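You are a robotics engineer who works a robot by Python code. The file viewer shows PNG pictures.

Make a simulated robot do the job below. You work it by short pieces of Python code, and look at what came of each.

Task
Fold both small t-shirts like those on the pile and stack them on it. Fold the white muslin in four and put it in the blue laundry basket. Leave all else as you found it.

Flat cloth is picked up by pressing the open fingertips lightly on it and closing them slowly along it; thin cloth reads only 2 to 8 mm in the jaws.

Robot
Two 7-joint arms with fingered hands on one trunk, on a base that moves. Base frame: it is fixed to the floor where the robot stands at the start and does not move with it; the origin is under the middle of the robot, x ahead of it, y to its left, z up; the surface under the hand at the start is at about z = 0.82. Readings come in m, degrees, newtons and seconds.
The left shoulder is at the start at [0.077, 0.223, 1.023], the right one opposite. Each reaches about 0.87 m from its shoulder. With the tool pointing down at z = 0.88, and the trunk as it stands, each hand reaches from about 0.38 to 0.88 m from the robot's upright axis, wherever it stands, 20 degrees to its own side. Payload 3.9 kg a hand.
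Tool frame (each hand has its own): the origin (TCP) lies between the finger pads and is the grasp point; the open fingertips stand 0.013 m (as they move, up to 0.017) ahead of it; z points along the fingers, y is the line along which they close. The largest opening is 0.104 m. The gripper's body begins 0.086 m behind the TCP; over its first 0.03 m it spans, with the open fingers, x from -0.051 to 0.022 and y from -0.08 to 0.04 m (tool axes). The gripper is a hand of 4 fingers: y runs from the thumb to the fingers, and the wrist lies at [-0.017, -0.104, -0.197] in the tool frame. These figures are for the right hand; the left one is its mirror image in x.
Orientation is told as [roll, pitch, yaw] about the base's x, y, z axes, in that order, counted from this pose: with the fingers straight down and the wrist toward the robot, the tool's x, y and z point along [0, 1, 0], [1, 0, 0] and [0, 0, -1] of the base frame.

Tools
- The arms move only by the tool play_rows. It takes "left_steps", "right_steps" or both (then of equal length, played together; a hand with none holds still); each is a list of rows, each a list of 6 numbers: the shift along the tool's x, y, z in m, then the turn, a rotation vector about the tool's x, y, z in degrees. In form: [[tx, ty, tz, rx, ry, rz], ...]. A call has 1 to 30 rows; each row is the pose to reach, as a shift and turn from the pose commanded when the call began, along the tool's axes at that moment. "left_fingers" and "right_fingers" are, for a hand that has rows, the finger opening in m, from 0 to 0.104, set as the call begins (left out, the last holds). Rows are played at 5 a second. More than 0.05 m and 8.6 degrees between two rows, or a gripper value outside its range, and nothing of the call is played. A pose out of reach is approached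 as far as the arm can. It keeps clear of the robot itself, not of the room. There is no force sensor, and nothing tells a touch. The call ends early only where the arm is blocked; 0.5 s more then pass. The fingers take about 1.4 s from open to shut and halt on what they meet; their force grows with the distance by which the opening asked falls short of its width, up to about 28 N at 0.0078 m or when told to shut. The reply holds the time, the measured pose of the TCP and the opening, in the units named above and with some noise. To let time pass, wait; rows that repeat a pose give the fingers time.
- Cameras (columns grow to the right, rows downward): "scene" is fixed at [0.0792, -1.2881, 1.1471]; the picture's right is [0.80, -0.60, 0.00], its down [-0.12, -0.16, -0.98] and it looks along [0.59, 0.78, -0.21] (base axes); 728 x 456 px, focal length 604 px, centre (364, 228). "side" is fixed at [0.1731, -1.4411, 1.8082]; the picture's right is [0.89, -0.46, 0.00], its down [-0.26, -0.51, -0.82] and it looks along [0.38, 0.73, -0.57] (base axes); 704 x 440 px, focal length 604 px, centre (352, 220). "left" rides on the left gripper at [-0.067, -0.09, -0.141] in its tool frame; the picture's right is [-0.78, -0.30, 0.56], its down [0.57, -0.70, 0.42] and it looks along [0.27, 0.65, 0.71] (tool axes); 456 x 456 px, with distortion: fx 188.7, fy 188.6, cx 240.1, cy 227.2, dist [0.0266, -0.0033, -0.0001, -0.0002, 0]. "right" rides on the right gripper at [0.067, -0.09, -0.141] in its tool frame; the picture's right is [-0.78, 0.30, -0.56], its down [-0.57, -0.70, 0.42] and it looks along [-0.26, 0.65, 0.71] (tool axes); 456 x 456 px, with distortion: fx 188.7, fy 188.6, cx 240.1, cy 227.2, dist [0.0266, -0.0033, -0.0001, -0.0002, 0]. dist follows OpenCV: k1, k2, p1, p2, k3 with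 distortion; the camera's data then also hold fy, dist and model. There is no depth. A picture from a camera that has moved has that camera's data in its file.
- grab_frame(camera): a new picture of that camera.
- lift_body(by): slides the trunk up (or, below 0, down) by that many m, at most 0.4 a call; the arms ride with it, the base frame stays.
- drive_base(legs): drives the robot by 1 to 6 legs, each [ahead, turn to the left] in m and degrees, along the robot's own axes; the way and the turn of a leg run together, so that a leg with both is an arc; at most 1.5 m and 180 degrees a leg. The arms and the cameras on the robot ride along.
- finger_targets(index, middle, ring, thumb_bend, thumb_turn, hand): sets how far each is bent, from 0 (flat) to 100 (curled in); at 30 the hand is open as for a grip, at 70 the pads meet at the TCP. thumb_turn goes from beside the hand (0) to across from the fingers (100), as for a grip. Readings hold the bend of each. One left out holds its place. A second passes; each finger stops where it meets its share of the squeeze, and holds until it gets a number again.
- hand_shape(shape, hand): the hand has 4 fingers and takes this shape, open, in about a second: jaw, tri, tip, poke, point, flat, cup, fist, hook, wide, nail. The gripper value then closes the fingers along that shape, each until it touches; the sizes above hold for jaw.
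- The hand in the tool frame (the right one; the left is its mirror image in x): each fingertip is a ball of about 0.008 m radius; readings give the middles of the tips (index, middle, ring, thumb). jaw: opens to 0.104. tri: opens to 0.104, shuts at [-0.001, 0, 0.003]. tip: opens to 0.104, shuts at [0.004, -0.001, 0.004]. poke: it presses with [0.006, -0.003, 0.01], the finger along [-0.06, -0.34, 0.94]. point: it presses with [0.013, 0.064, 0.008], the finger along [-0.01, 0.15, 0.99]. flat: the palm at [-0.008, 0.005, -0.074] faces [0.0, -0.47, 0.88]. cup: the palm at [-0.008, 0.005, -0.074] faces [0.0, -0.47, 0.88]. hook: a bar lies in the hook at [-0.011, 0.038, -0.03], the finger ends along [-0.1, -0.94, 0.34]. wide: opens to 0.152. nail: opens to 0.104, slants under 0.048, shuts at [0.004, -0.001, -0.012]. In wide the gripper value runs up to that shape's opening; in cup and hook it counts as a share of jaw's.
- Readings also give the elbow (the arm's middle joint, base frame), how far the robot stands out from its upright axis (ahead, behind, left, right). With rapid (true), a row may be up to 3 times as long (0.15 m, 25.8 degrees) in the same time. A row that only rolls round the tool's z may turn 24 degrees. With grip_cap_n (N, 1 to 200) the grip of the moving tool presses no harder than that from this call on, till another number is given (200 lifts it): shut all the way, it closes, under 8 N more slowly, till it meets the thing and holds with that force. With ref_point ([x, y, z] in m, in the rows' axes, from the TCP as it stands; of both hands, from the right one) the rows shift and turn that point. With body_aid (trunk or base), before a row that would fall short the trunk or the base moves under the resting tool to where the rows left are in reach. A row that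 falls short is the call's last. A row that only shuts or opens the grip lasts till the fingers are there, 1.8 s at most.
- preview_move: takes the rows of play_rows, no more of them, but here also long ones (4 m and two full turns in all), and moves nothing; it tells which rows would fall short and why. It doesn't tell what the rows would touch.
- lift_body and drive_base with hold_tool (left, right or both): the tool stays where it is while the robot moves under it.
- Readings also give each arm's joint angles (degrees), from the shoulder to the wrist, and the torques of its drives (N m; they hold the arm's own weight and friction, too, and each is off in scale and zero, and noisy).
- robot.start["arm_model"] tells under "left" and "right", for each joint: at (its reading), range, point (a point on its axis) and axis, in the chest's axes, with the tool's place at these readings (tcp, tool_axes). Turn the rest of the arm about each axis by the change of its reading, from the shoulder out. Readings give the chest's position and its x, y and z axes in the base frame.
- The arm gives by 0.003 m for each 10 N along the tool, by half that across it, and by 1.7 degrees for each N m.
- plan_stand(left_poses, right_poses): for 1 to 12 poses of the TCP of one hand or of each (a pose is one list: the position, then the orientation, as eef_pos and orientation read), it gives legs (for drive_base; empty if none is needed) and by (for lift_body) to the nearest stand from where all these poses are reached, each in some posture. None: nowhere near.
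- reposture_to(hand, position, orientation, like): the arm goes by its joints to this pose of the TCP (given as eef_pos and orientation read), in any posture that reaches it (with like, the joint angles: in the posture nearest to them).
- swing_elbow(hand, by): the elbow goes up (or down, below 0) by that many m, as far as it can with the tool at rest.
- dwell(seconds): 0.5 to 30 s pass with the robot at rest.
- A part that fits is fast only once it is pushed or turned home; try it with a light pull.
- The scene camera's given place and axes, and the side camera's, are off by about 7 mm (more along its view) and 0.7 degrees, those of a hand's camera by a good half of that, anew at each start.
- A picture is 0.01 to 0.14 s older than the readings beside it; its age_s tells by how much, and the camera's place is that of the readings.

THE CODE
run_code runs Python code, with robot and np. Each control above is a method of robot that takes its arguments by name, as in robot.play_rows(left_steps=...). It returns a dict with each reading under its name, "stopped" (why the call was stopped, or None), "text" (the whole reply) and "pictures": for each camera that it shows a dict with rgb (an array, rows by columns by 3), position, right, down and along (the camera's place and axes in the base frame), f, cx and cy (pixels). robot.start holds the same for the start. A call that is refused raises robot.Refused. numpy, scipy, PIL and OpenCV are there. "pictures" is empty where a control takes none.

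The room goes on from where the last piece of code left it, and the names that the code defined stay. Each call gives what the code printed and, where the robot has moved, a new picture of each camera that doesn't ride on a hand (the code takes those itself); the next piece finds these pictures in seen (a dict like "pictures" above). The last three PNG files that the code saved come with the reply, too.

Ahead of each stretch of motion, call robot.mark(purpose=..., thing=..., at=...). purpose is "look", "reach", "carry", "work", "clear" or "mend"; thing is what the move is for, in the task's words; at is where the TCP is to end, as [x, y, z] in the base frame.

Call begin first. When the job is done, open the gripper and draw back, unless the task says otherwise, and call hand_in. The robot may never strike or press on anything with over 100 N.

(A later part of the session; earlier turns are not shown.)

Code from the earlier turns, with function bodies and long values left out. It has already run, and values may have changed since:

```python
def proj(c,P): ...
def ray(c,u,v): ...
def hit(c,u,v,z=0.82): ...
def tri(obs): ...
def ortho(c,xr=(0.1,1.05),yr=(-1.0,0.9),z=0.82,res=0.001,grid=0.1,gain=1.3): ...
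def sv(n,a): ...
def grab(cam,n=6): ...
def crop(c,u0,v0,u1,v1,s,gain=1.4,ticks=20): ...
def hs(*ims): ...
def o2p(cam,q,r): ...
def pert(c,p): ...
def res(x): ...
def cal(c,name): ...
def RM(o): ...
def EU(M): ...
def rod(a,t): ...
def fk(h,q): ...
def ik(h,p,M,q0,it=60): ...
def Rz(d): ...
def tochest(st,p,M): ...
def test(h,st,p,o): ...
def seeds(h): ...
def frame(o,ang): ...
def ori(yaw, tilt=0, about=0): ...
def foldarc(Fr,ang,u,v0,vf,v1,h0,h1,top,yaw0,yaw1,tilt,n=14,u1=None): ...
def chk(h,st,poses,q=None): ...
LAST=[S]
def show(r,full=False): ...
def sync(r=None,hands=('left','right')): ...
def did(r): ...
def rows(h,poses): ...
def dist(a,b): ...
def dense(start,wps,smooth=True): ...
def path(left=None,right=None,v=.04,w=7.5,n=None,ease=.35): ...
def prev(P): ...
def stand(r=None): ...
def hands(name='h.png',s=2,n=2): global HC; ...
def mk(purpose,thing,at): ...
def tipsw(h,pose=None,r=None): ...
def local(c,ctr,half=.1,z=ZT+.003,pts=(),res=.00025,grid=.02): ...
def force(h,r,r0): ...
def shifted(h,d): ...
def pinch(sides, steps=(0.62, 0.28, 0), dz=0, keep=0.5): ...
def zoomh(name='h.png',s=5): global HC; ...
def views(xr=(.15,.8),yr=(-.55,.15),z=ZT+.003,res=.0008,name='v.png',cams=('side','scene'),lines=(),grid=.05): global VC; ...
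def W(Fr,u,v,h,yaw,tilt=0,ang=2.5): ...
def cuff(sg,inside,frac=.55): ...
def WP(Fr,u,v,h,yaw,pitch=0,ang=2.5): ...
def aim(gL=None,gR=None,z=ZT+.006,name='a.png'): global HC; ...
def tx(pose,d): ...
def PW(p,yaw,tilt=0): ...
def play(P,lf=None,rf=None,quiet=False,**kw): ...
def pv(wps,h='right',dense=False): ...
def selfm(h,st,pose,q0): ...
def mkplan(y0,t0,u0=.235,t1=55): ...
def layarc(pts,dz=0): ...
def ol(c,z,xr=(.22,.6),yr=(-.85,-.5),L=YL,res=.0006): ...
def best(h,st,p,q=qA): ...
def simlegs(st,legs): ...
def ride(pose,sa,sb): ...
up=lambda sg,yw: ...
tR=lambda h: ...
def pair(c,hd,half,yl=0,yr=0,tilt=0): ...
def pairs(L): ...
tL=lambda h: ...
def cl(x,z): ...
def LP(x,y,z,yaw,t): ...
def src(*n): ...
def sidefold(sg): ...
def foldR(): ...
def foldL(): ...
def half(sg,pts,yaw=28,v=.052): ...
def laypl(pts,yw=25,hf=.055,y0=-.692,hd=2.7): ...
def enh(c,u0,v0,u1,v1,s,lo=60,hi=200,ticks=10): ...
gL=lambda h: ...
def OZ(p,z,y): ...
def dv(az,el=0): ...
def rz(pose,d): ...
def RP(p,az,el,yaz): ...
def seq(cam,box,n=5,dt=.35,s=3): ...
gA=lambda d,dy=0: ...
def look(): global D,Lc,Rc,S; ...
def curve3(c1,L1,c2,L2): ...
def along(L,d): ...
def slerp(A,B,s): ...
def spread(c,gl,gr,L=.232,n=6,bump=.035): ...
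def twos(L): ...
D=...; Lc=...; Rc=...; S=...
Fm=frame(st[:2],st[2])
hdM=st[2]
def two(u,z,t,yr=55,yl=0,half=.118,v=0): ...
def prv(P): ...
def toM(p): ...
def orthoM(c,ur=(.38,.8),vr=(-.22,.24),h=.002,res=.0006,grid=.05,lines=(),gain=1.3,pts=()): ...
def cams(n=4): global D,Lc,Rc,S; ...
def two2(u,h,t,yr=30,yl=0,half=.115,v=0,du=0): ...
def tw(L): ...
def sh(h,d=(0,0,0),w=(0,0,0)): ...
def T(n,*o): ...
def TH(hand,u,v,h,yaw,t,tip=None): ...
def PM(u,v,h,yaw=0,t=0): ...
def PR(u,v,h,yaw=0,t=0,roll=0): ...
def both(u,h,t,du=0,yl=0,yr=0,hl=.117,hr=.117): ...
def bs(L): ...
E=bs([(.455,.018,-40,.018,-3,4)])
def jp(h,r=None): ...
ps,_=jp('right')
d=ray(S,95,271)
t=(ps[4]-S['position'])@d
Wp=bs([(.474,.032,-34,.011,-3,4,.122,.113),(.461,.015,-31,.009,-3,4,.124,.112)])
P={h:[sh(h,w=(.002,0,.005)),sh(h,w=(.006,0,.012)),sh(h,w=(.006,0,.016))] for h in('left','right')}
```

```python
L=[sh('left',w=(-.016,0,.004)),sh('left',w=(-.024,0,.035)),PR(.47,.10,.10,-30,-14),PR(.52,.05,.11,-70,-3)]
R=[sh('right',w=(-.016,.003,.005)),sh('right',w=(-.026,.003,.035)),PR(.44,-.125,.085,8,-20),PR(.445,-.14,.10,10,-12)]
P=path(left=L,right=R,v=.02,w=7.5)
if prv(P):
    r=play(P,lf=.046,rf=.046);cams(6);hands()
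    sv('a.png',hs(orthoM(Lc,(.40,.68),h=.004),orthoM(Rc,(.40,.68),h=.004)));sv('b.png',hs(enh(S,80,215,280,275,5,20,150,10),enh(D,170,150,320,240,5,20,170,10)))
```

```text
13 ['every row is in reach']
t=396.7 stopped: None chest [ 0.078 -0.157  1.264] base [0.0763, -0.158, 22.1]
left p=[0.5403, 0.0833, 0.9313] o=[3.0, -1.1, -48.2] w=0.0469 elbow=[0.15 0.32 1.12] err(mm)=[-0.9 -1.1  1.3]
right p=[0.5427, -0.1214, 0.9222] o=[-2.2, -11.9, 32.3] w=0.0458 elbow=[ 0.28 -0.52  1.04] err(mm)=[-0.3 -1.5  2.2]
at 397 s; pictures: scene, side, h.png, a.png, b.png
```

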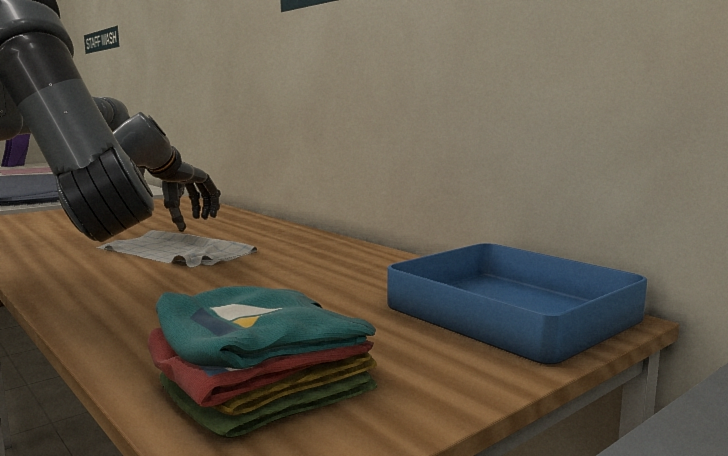

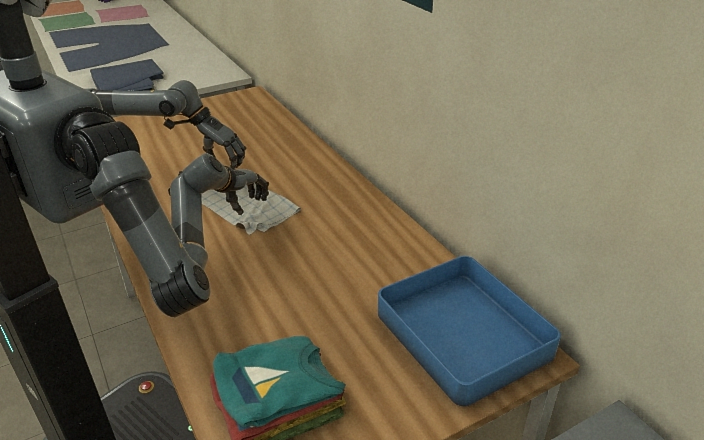

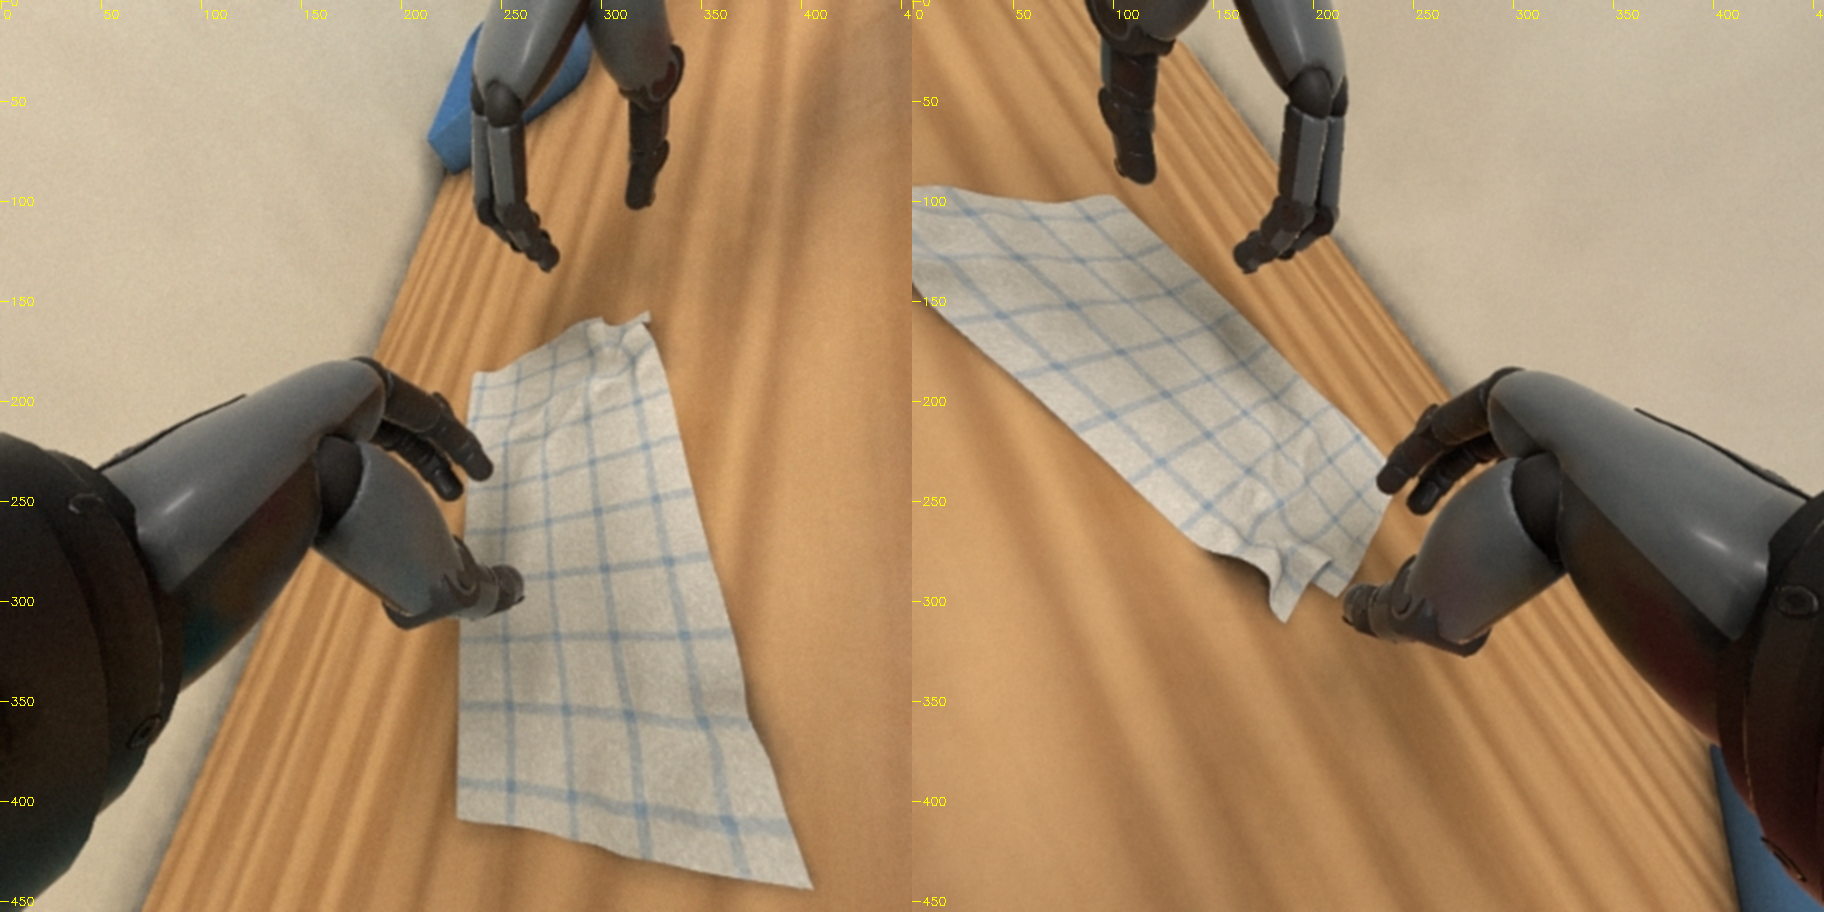

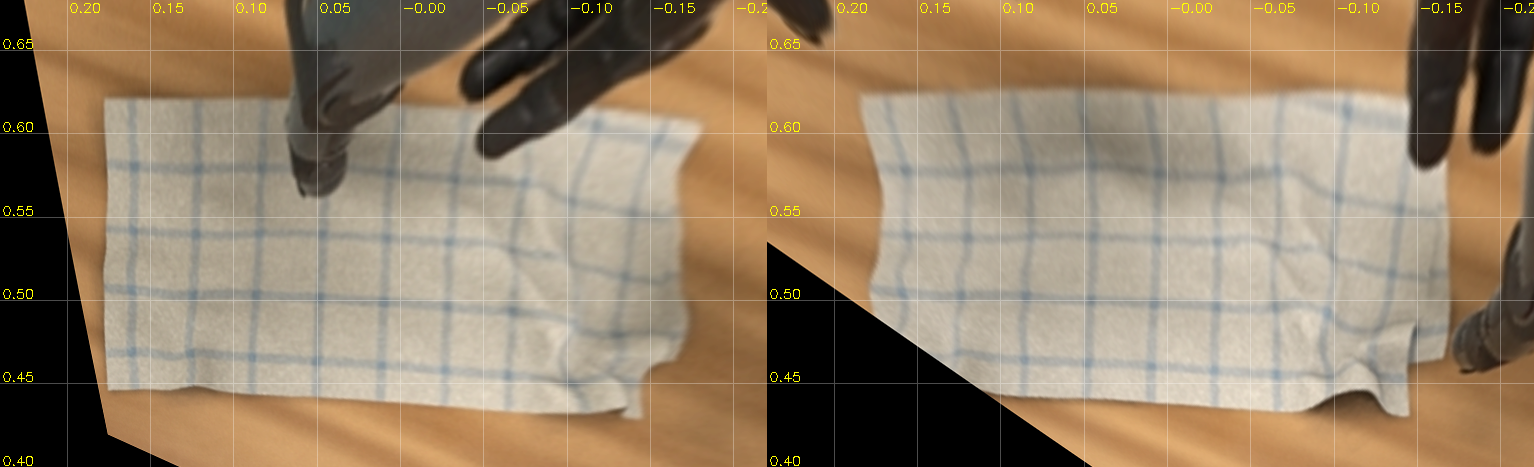

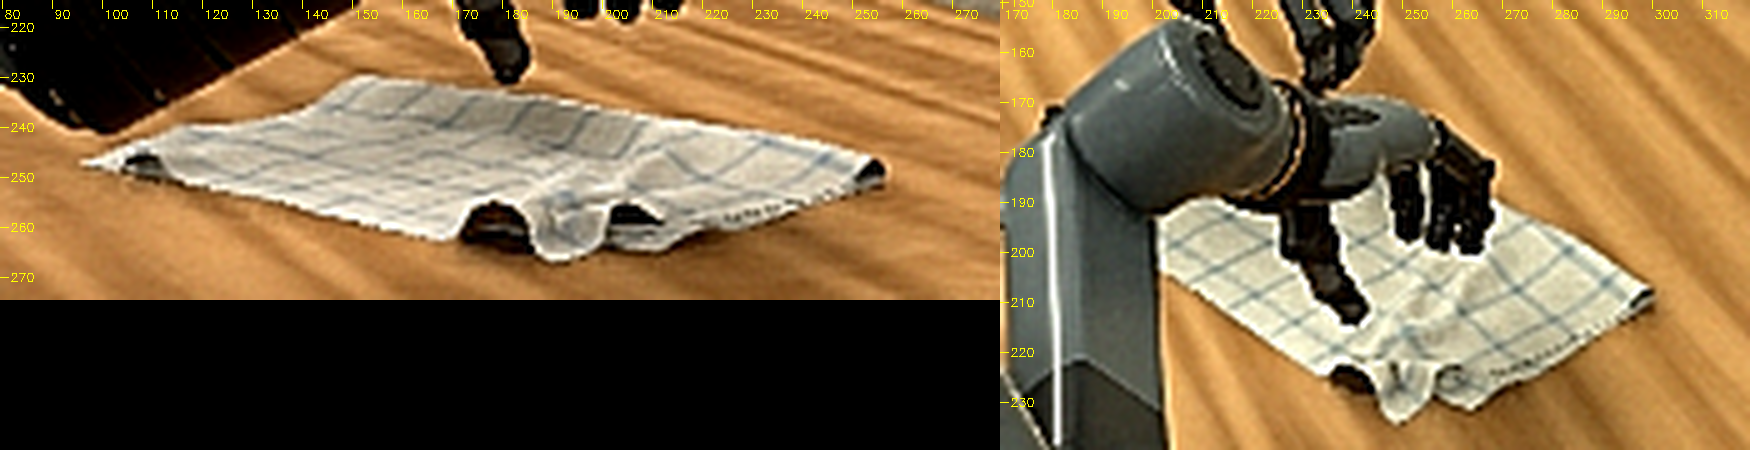

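```python
gC=PW(Fm(.528,.008,.0105),hdM-91.5,-2)
def TR(u,v,h): return TH('right',u,v,h,4,-22,(0,-.026,.003))
L=[(gC[0]+[0,0,.035],gC[1]),gC];R=[TR(.436,-.13,.04),TR(.439,-.131,.0095)]
P=path(left=L,right=R,v=.02,w=7)
if prv(P):
    mk('reach','middle of half-folded white muslin',gC[0])
    rA=play({h:x[:-2] for h,x in P.items()},lf=.04,rf=.034,quiet=True)
    r=play({h:x[-2:] for h,x in P.items()});print(force('left',r,rA),force('right',r,rA),[[toM(p) for p in tipsw(h)] for h in('left','right')])
    cams();sv('a.png',hs(enh(Lc,150,150,400,380,3.5,20,190,20),enh(Rc,130,200,300,370,5,20,190,20)));sv('b.png',enh(S,100,215,280,275,8,20,150,10))
```

```text
6 ['every row is in reach']
t=398.9 stopped: None chest [ 0.077 -0.157  1.264] base [0.0763, -0.158, 22.1]
left p=[0.5639, 0.0478, 0.8323] o=[0.0, -2.1, -69.6] w=0.0396 elbow=[0.21 0.27 1.1 ] err(mm)=[-0.5 -0.6  1.8]
right p=[0.554, -0.1054, 0.8443] o=[0.2, -22.0, 25.8] w=0.0347 elbow=[ 0.23 -0.49  1.01] err(mm)=[-0.7 -1.7  2.3]
[ 0.7 -0.2  1.5] [-1.6 -0.7  1.5] [[array([ 0.517, -0.02 ,  0.01 ]), array([ 0.537, -0.02 ,  0.009]), array([ 0.559, -0.021,  0.013]), array([0.528, 0.037, 0.008])], [array([ 0.484, -0.12 ,  0.03 ]), array([ 0.486, -0.14 ,  0.03 ]), array([ 0.486, -0.161,  0.033]), array([ 0.438, -0.132,  0.012])]]
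at 399 s; pictures: scene, side, a.png, b.png
```

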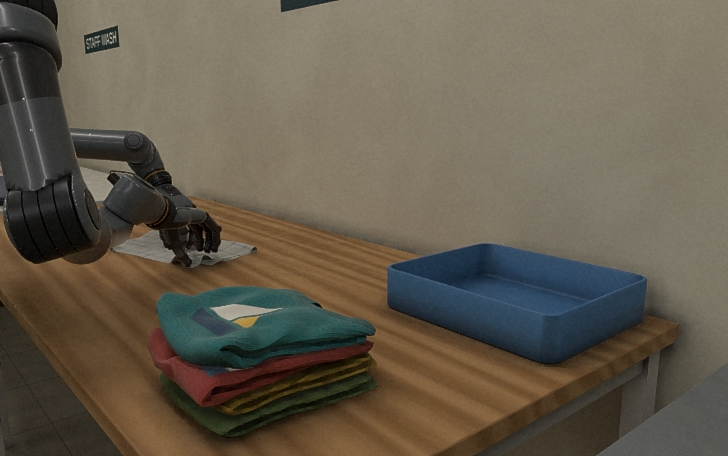

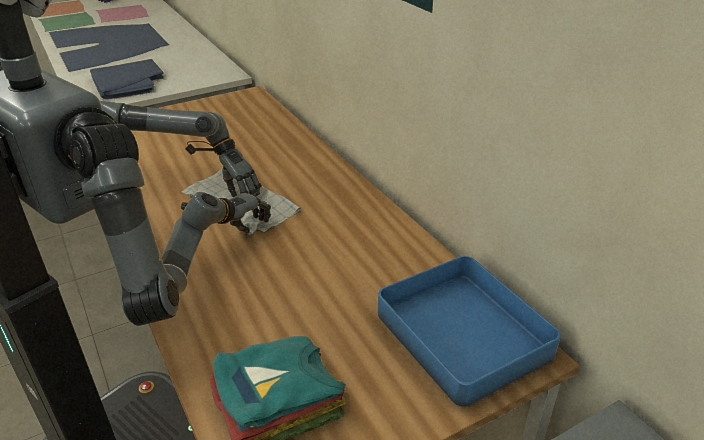

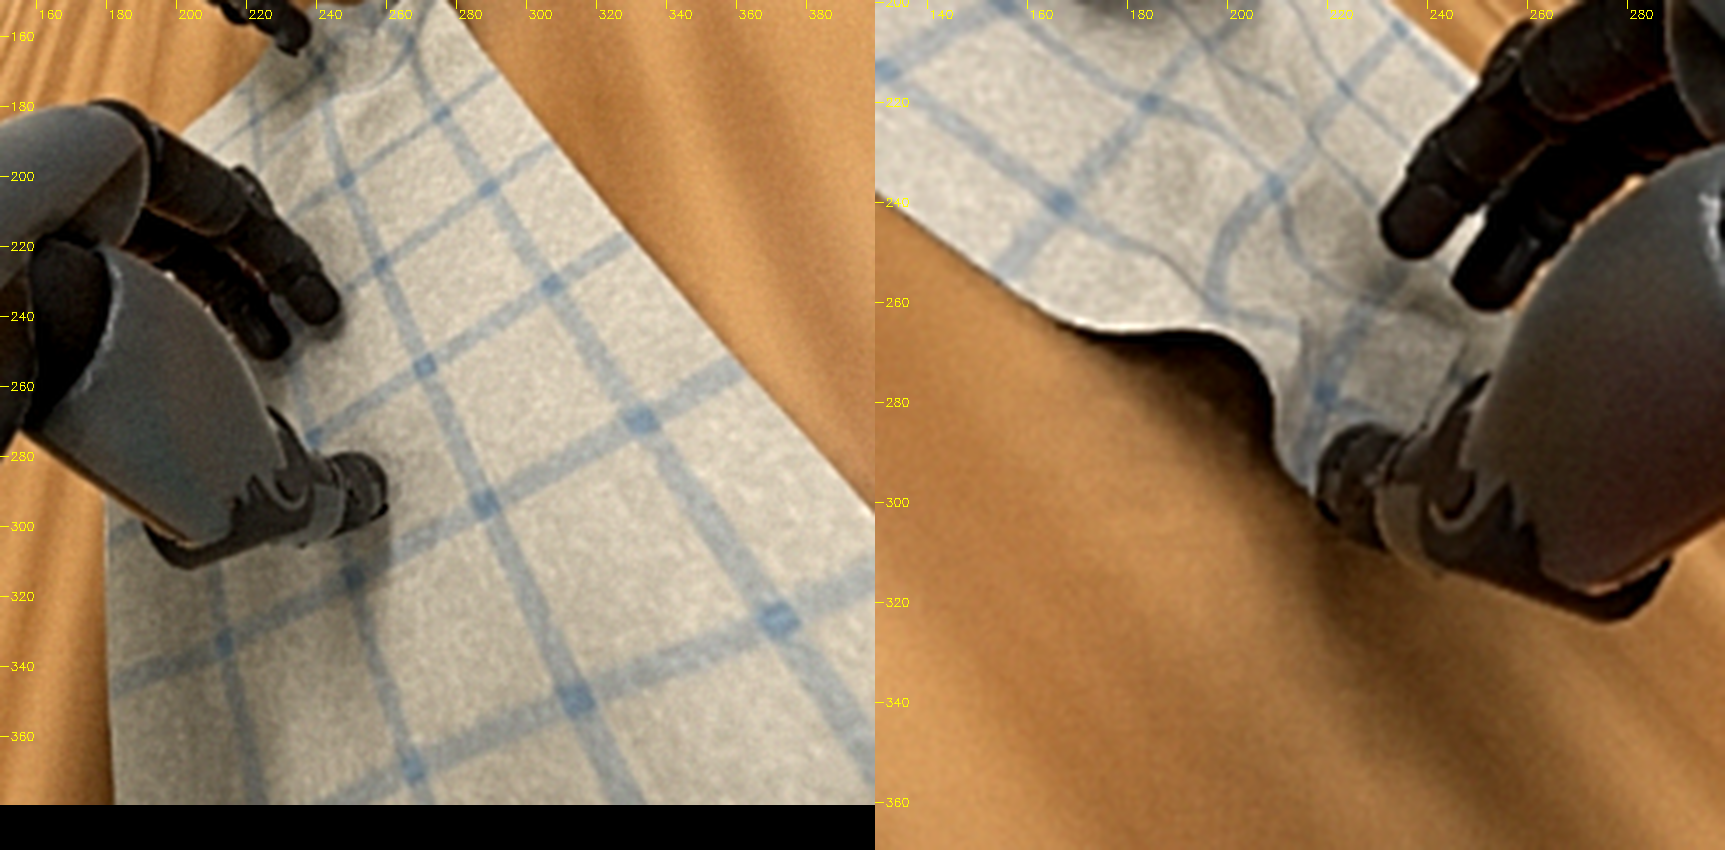

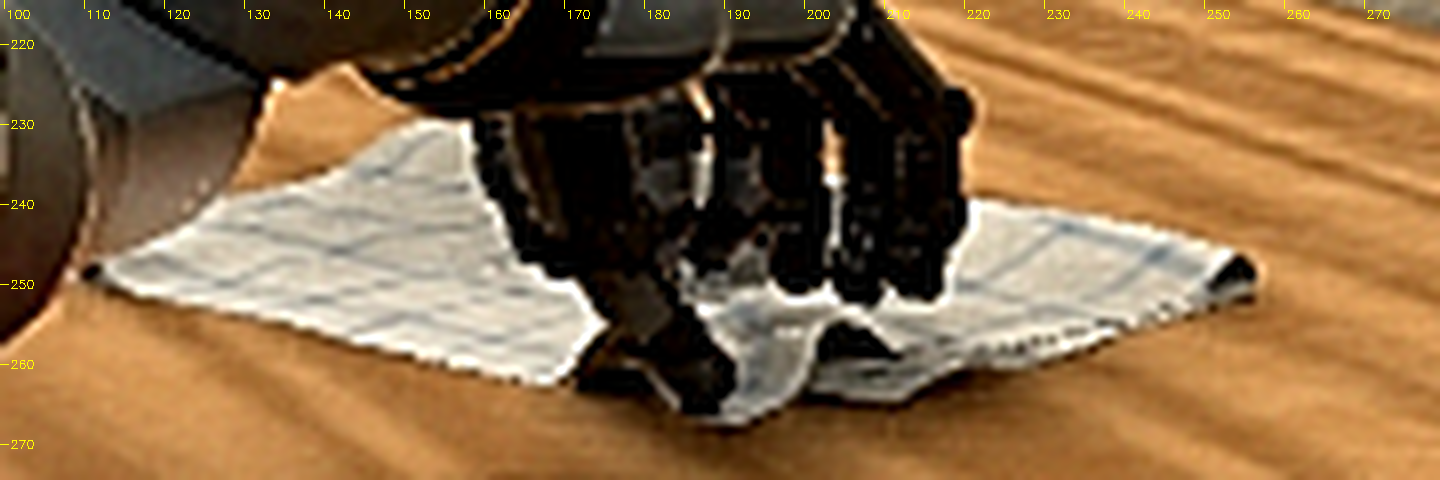

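```python
gC=PW(Fm(.528,.008,.0085),hdM-91.5,-.5)
mk('work','smooth corner of white muslin',TR(.446,-.16,.006)[0])
R=[TR(.4395,-.132,.006),TR(.440,-.138,.0055),TR(.442,-.149,.0055),TR(.445,-.158,.006),TR(.446,-.162,.012),TR(.444,-.168,.035)]
r=play({'left':[gC]*len(R),'right':R});print(force('left',r,rA),[toM(p) for p in tipsw('left')])
cams();sv('a.png',hs(orthoM(Lc,(.40,.68),h=.004),orthoM(Rc,(.40,.68),h=.004)));sv('b.png',enh(S,100,215,280,275,8,20,150,10))
```

```text
t=400.7 stopped: None chest [ 0.078 -0.157  1.264] base [0.0763, -0.158, 22.1]
left p=[0.5636, 0.0473, 0.8316] o=[0.1, -0.2, -69.6] w=0.0390 elbow=[0.22 0.27 1.1 ] err(mm)=[-0.8 -1.1  3.1]
right p=[0.5723, -0.1379, 0.8699] o=[0.2, -22.0, 25.8] w=0.0341 elbow=[ 0.24 -0.52  1.03] err(mm)=[-0.9 -1.8  2.4]
[0.3 0.2 6.7] [array([ 0.516, -0.02 ,  0.008]), array([ 0.537, -0.02 ,  0.008]), array([ 0.558, -0.022,  0.011]), array([0.527, 0.036, 0.008])]
at 401 s; pictures: scene, side, a.png, b.png
```

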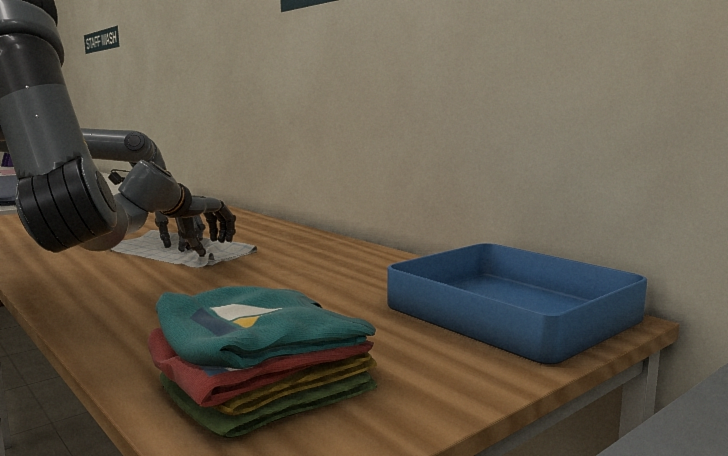

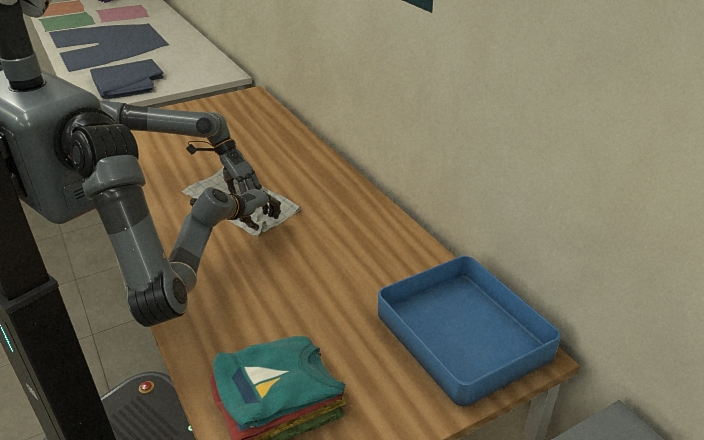

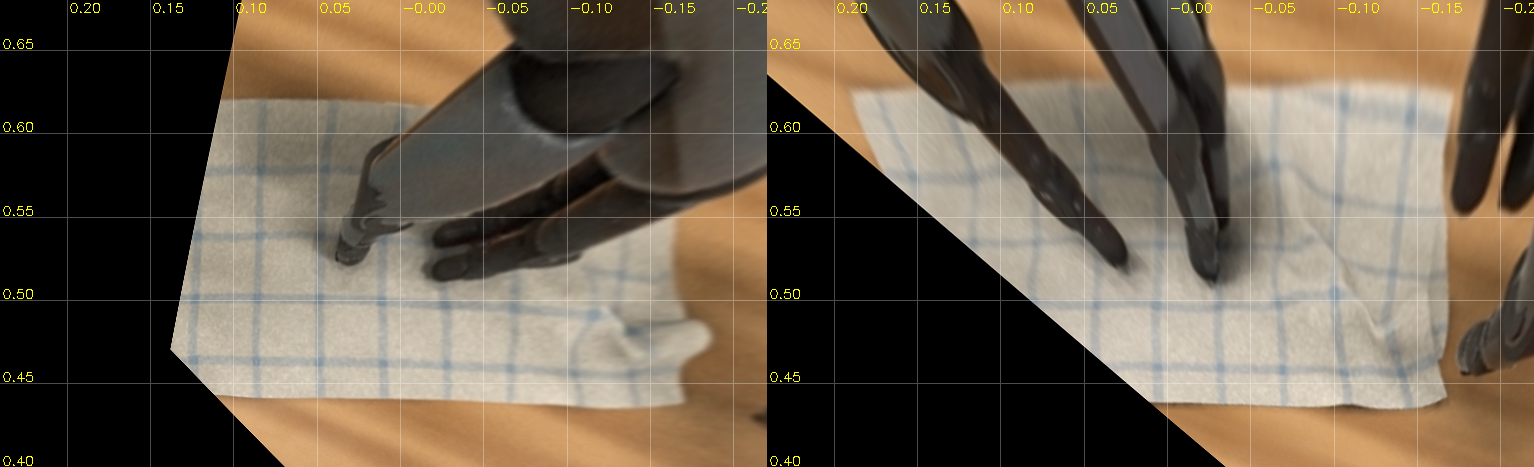

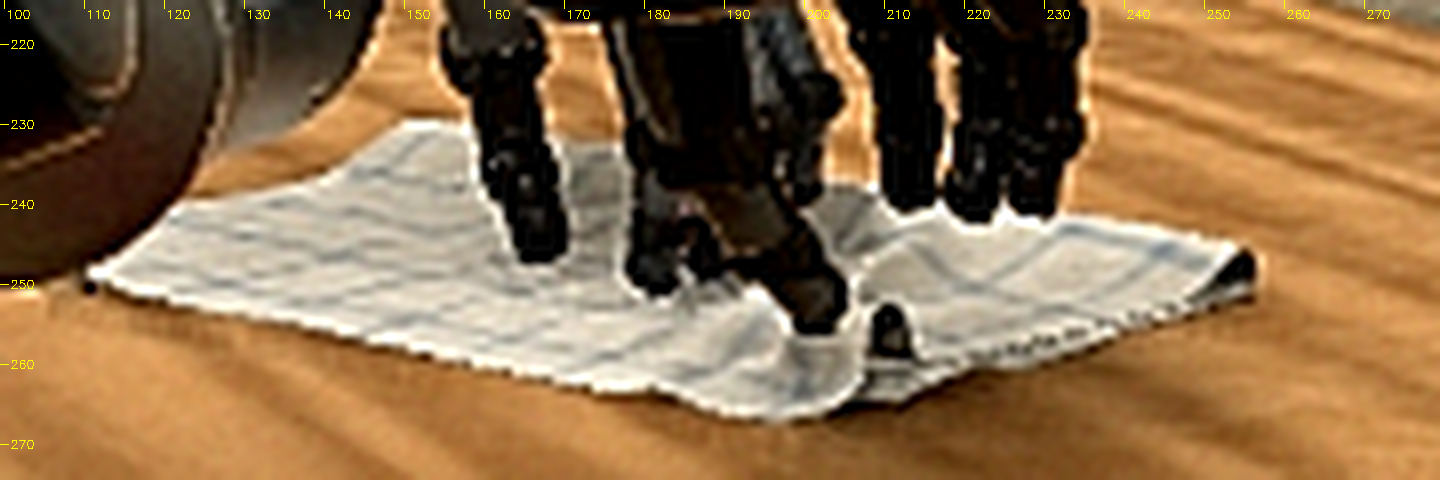

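```python
cams(8)
sv('a.png',hs(enh(S,375,230,665,375,3,10,110,20),enh(D,365,245,575,415,3,10,130,20)))
sv('b.png',hs(ortho(S,(.62,1.02),(-.95,-.45),.90,.0006,.05,2),ortho(D,(.62,1.02),(-.95,-.45),.90,.0006,.05,1.8)))
print({k:v for k,v in LAST[0].items() if 'stand' in k})
```

```text
{'stands out': [0.6, 0.24, 0.42, 0.47]}
at 401 s; pictures: a.png, b.png
```

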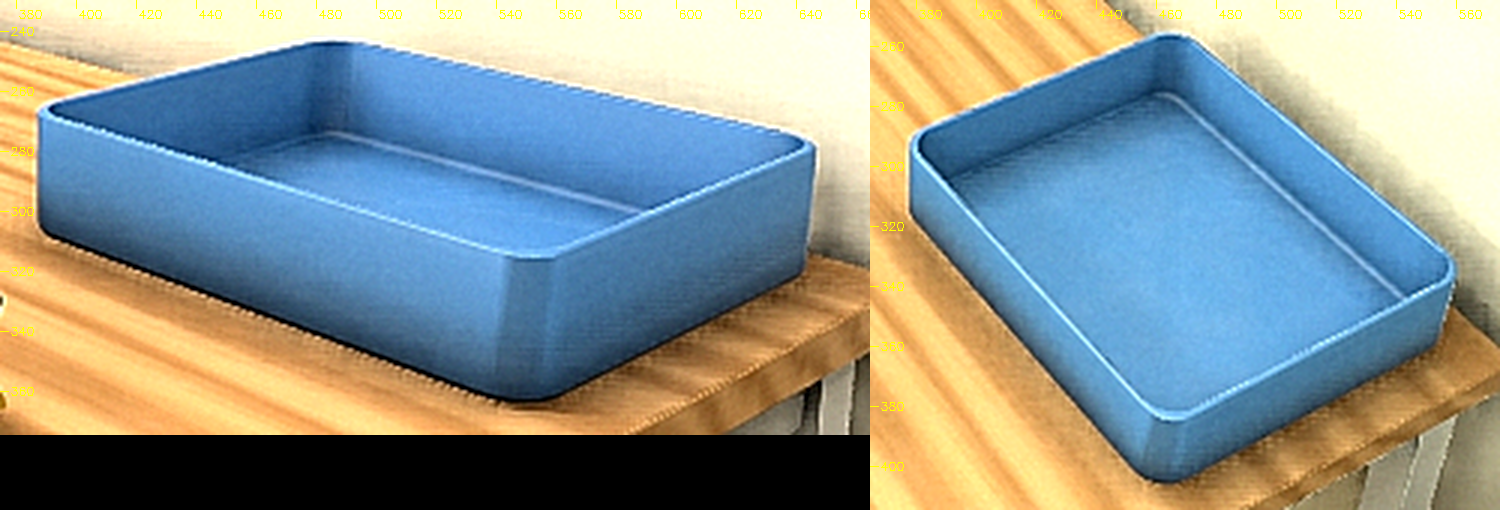

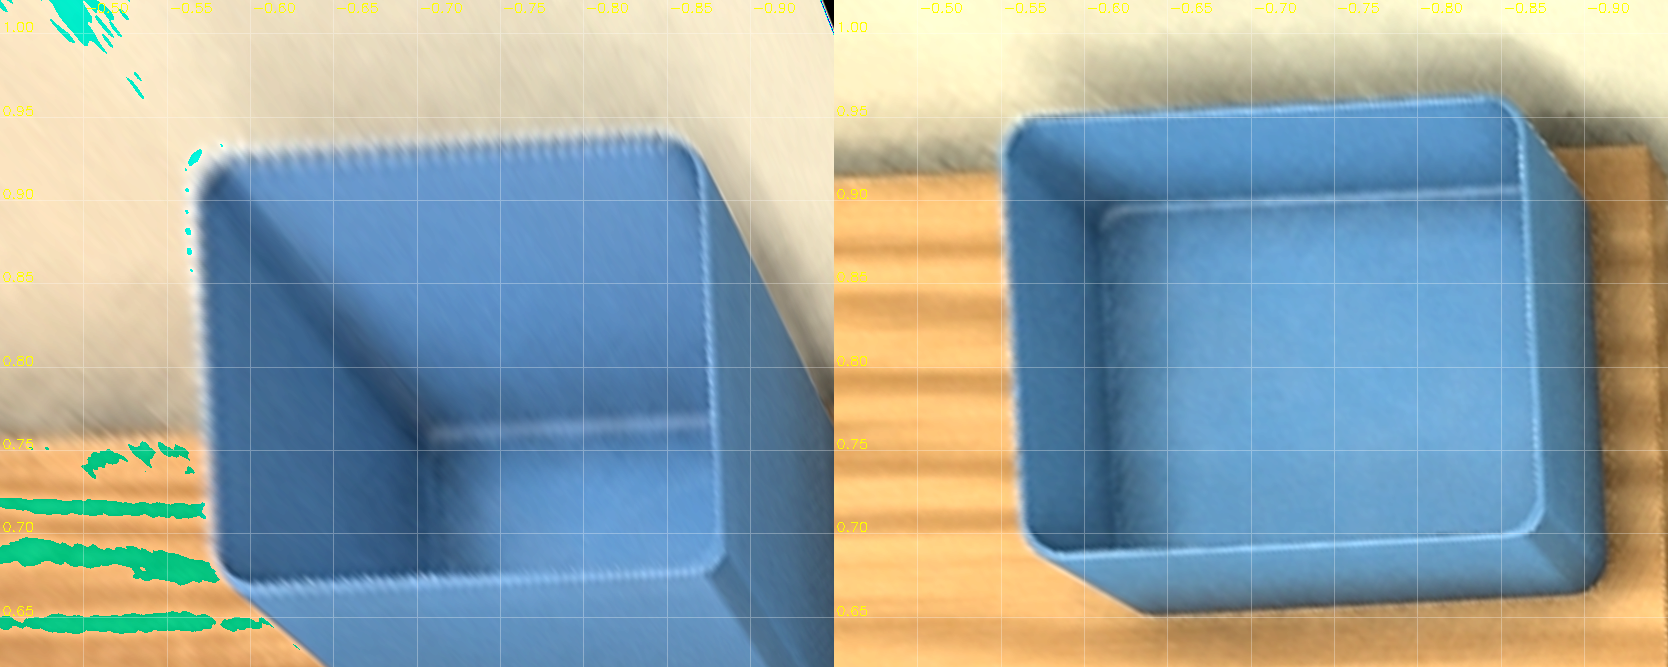

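```python
Fb=frame((.829,-.707),2.4)
def PB(v,h,t,u=0,yaw=-90): return PW(Fb(u,v,h),2.4+yaw,t)
lay=[PB(-.10,.27,-15),PB(-.115,.19,-15),PB(-.06,.13,-18),PB(.02,.06,-22),PB(.055,.022,-25),PB(.07,.12,-10)]
s0=stand();qL=np.radians(LAST[0]['left_joint angles'])
for stn in [(.11,-.47,-20),(.11,-.55,-20),(.11,-.55,-30),(.11,-.62,-25),(.11,-.65,-15),(.11,-.70,-25)]:
    print(stn,[ (cz,chk('left',(*stn,cz),lay,qL.copy())) for cz in(1.264,1.20,1.14)])
```

```text
(0.11, -0.47, -20) [(1.264, 'bad5 mg3/j4@1 ez1.11'), (1.2, 'bad3 mg9/j4@1 ez1.08'), (1.14, 'bad3 mg15/j4@1 ez1.01')]
(0.11, -0.55, -20) [(1.264, 'bad2 mg9/j4@1 ez1.12'), (1.2, 'bad0 mg19/j4@1 ez1.05'), (1.14, 'bad0 mg19/j4@0 ez1.00')]
(0.11, -0.55, -30) [(1.264, 'bad0 mg48/j4@4 ez1.09'), (1.2, 'bad0 mg47/j6@5 ez1.03'), (1.14, 'bad0 mg44/j6@0 ez0.99')]
(0.11, -0.62, -25) [(1.264, 'bad0 mg42/j4@4 ez1.10'), (1.2, 'bad0 mg44/j6@5 ez1.04'), (1.14, 'bad0 mg41/j6@5 ez0.99')]
(0.11, -0.65, -15) [(1.264, 'bad2 mg1/j4@5 ez1.14'), (1.2, 'bad0 mg40/j6@5 ez1.06'), (1.14, 'bad0 mg38/j6@5 ez1.01')]
(0.11, -0.7, -25) [(1.264, 'bad0 mg40/j4@4 ez1.10'), (1.2, 'bad0 mg39/j6@5 ez1.04'), (1.14, 'bad0 mg37/j6@5 ez1.00')]
at 401 s; pictures: none, as the robot has not moved
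```

```python
for legs in ([(0,-92),(.12,0)],[(0,-97),(.16,0)],[(0,-100),(.20,0)],[(0,-103),(.25,0)],[(0,-112),(.24,20)],[(0,-118),(.28,32)]):
    stn=simlegs(s0,legs)
    print(legs,np.round(stn,3),[ (cz,chk('left',(*stn[:3],cz),lay,qL.copy())) for cz in(1.264,1.20)])
```

```text
[(0, -92), (0.12, 0)] [  0.119  -0.27  -69.97    1.264] [(1.264, 'bad0 mg37/j4@1 ez1.08'), (1.2, 'bad0 mg44/j4@1 ez1.04')]
[(0, -97), (0.16, 0)] [  0.119  -0.312 -74.97    1.264] [(1.264, 'bad0 mg54/j1@5 ez1.07'), (1.2, 'bad0 mg52/j1@5 ez1.03')]
[(0, -100), (0.2, 0)] [  0.119  -0.353 -77.97    1.264] [(1.264, 'bad0 mg44/j1@5 ez1.06'), (1.2, 'bad0 mg44/j1@5 ez1.01')]
[(0, -103), (0.25, 0)] [  0.117  -0.404 -80.97    1.264] [(1.264, 'bad0 mg1/j5@2 ez1.09'), (1.2, 'bad3 mg1/j5@2 ez1.17')]
[(0, -112), (0.24, 20)] [  0.119  -0.392 -69.97    1.264] [(1.264, 'bad0 mg50/j1@5 ez1.07'), (1.2, 'bad0 mg47/j4@5 ez1.02')]
[(0, -118), (0.28, 32)] [  0.126  -0.429 -63.97    1.264] [(1.264, 'bad0 mg50/j4@5 ez1.07'), (1.2, 'bad0 mg45/j4@5 ez1.02')]
at 401 s; pictures: none, as the robot has not moved
```

```python
mk('work','fold white muslin in four by its middle',Fm(.528,.008,.2))
r=pinch({'left':(.04,0)},steps=(.62,.28,0),dz=.0005);print(r['left_width'],r['left_fingertips'],force('left',r,rA))
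cams(2);sv('c.png',hs(enh(Lc,150,150,400,380,3,20,190,20),enh(Rc,0,100,250,330,3,20,190,20)))
if r['left_width']>.003:
    L=[(gC[0]+[0,0,.05],gC[1]),(gC[0]+[0,0,.12],gC[1]),PW(Fm(.528,.008,.195),hdM-91.5,0)]
    R=[PR(.44,-.20,.11,10,-20),PR(.42,-.24,.17,15,-25),PR(.41,-.26,.23,20,-30)]
    P=path(left=L,right=R,v=.02,w=6)
    if prv(P):
        r=play(P);cams();print(r['left_fingertips'])
        sv('a.png',hs(enh(Lc,150,130,456,456,2.6,20,190,20),enh(Rc,0,50,320,370,2.6,20,190,20)));sv('b.png',hs(enh(S,100,130,270,270,5,20,150,10),enh(D,170,100,320,240,5,20,170,10)))
```

```text
0.0032 [[-0.0078, 0.01, 0.0042], [0.0108, 0.0069, 0.0025], [0.0296, 0.0031, -0.0007], [-0.0011, -0.0048, 0.0002]] [ 0.6 -1.3  2.9]
11 ['right hand would fall short: row 11 (row 11: joint 1, 4 at its end (1 is at the shoulder); short by 0.013 m and 1.0 degrees; another posture of the arm reaches the last pose; with body_aid the robot looks for a place from which th']
at 404 s; pictures: scene, side, c.png
```

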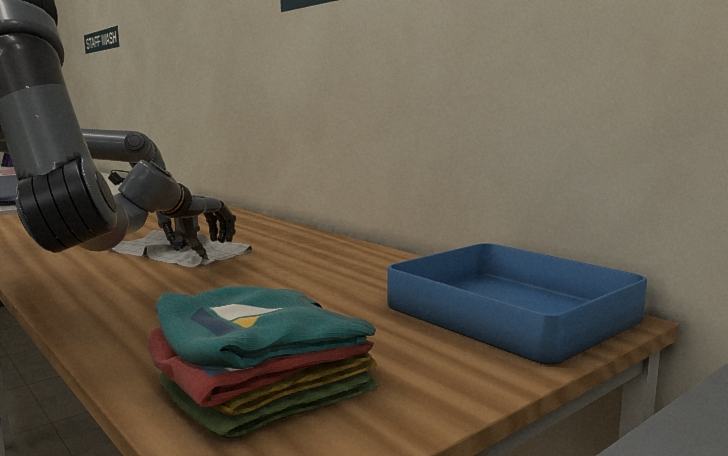

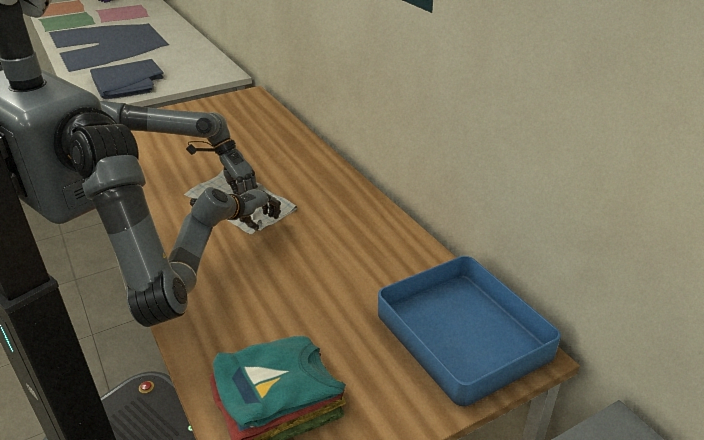

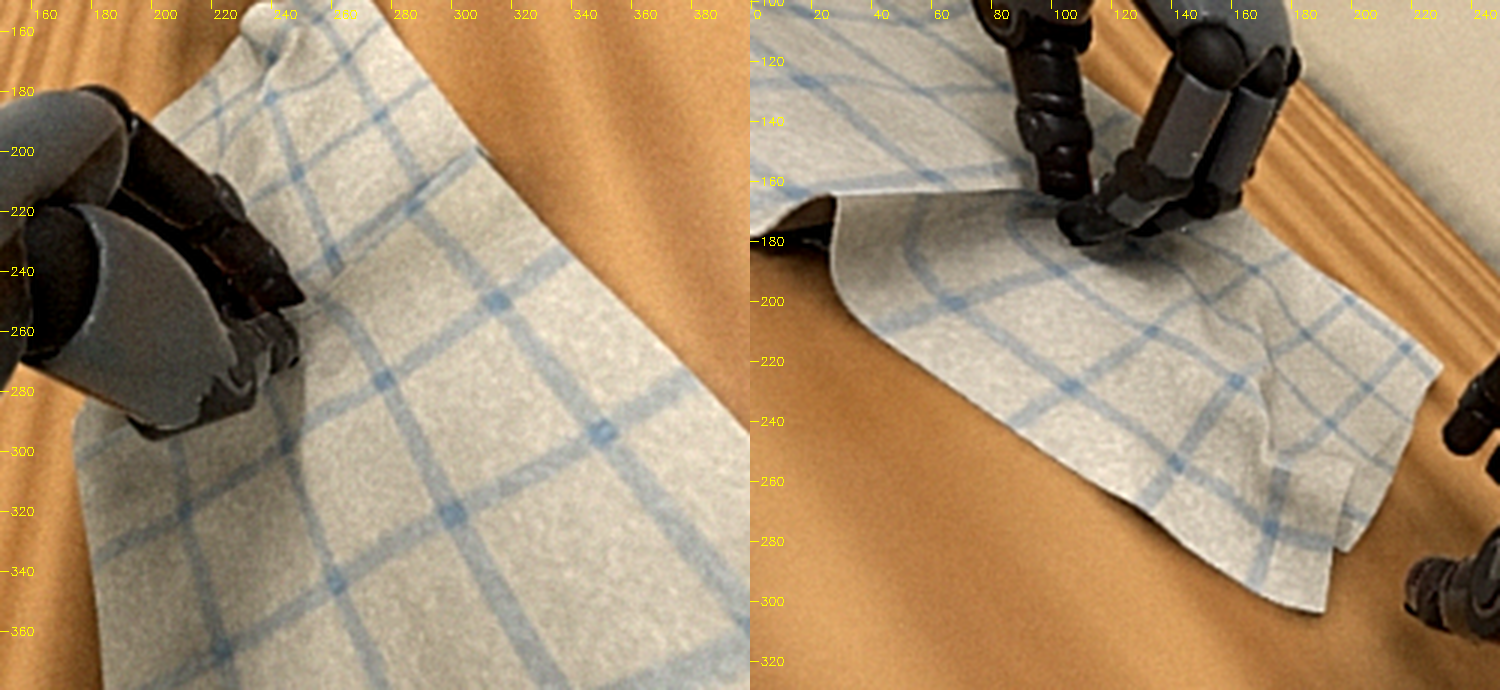

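```python
cams(8)
sv('a.png',hs(orthoM(Lc,(.40,.68),h=.004),orthoM(Rc,(.40,.68),h=.004)));sv('b.png',hs(enh(S,100,215,280,275,5,20,150,10),enh(D,170,150,320,240,5,20,170,10)))
sv('c.png',hs(enh(Rc,0,130,150,230,6,0,130,10),enh(Lc,215,190,325,300,6,30,190,10)))
```

```text
at 404 s; pictures: a.png, b.png, c.png
```

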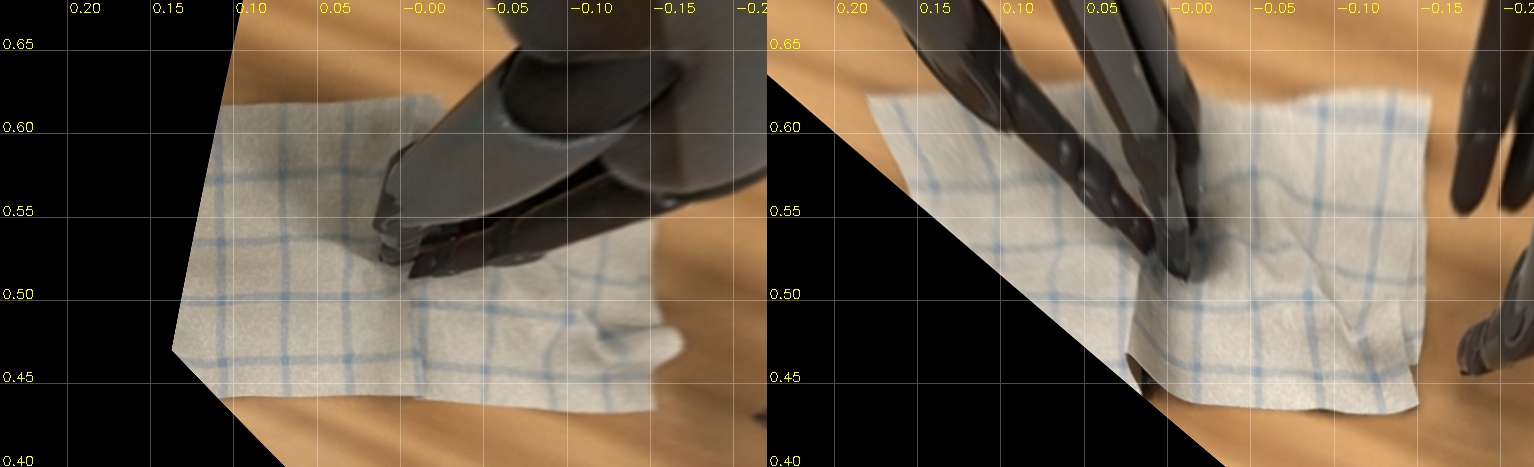

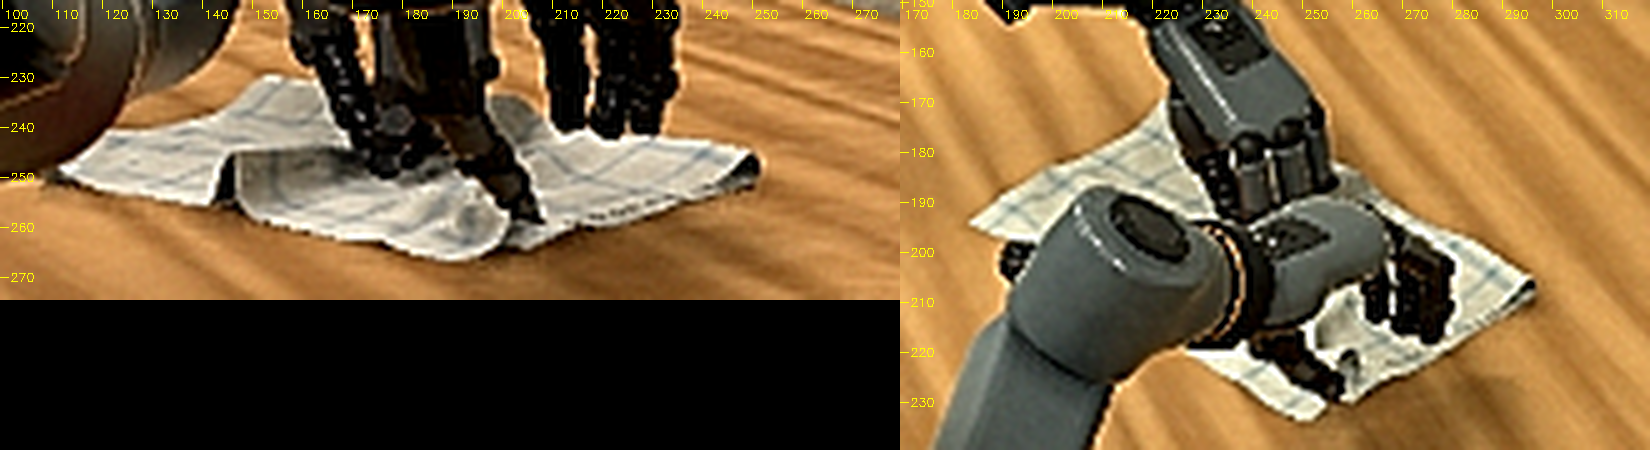

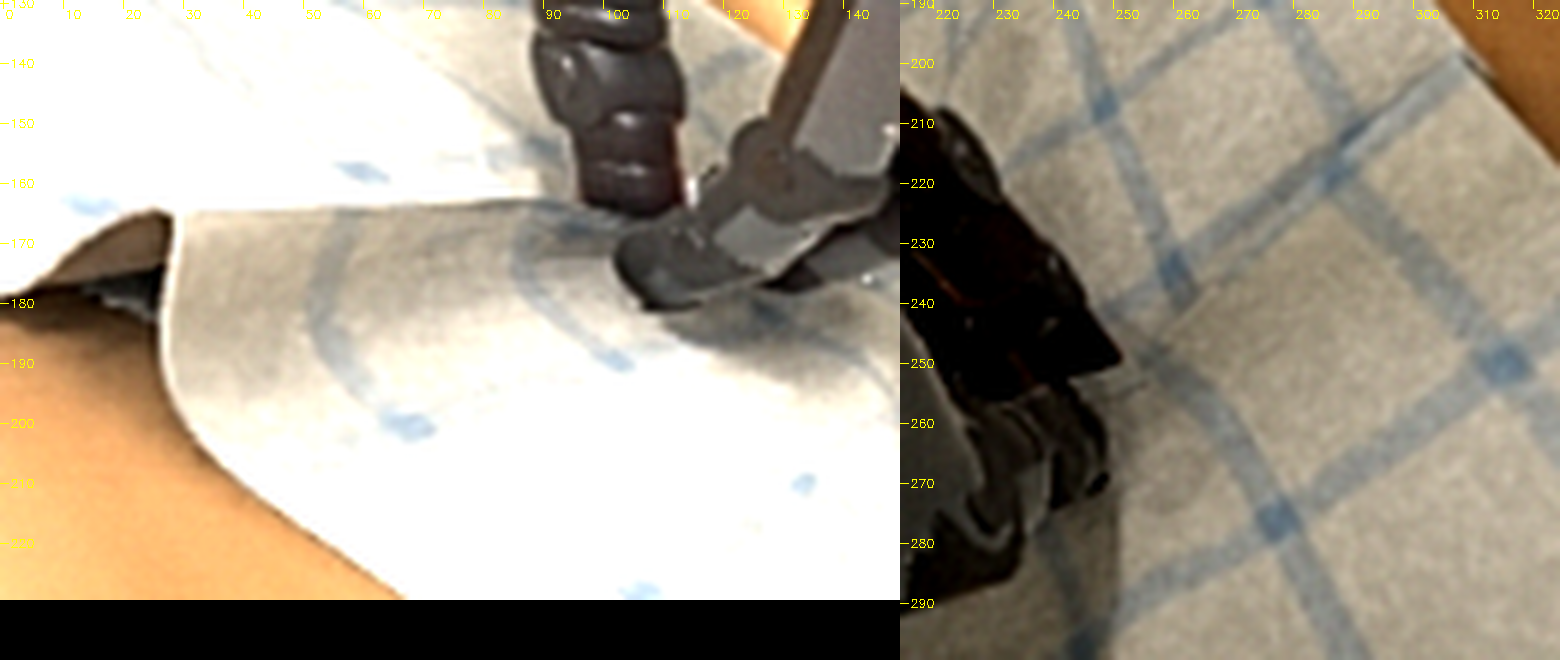

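```python
L=[(gC[0]+[0,0,.02],gC[1]),(gC[0]+[0,0,.065],gC[1])]
R=[PR(.45,-.19,.075,10,-20),PR(.43,-.215,.10,18,-22)]
P=path(left=L,right=R,v=.013,w=6)
if prv(P):
    r=play(P);cams();print(r['left_fingertips'])
    sv('a.png',hs(enh(Lc,150,130,456,456,2.6,20,190,20),enh(Rc,0,50,320,370,2.6,20,190,20)));sv('b.png',hs(enh(S,100,160,270,275,5,20,150,10),enh(D,170,120,320,240,5,20,170,10)))
```

```text
7 ['every row is in reach']
t=405.5 stopped: None chest [ 0.078 -0.157  1.264] base [0.0763, -0.158, 22.1]
left p=[0.5631, 0.0475, 0.8948] o=[0.0, -0.4, -69.6] w=0.0000 elbow=[0.22 0.28 1.12] err(mm)=[-1.3 -0.9  1.3]
right p=[0.5569, -0.1961, 0.9222] o=[-7.3, -20.8, 41.2] w=0.0341 elbow=[ 0.25 -0.59  1.12] err(mm)=[-0.4 -1.1  2.2]
[[-0.0076, 0.0087, 0.0043], [0.0106, 0.0063, 0.0041], [0.0289, 0.0004, -0.0001], [-0.0003, -0.0032, 0.0012]]
at 406 s; pictures: scene, side, a.png, b.png
```

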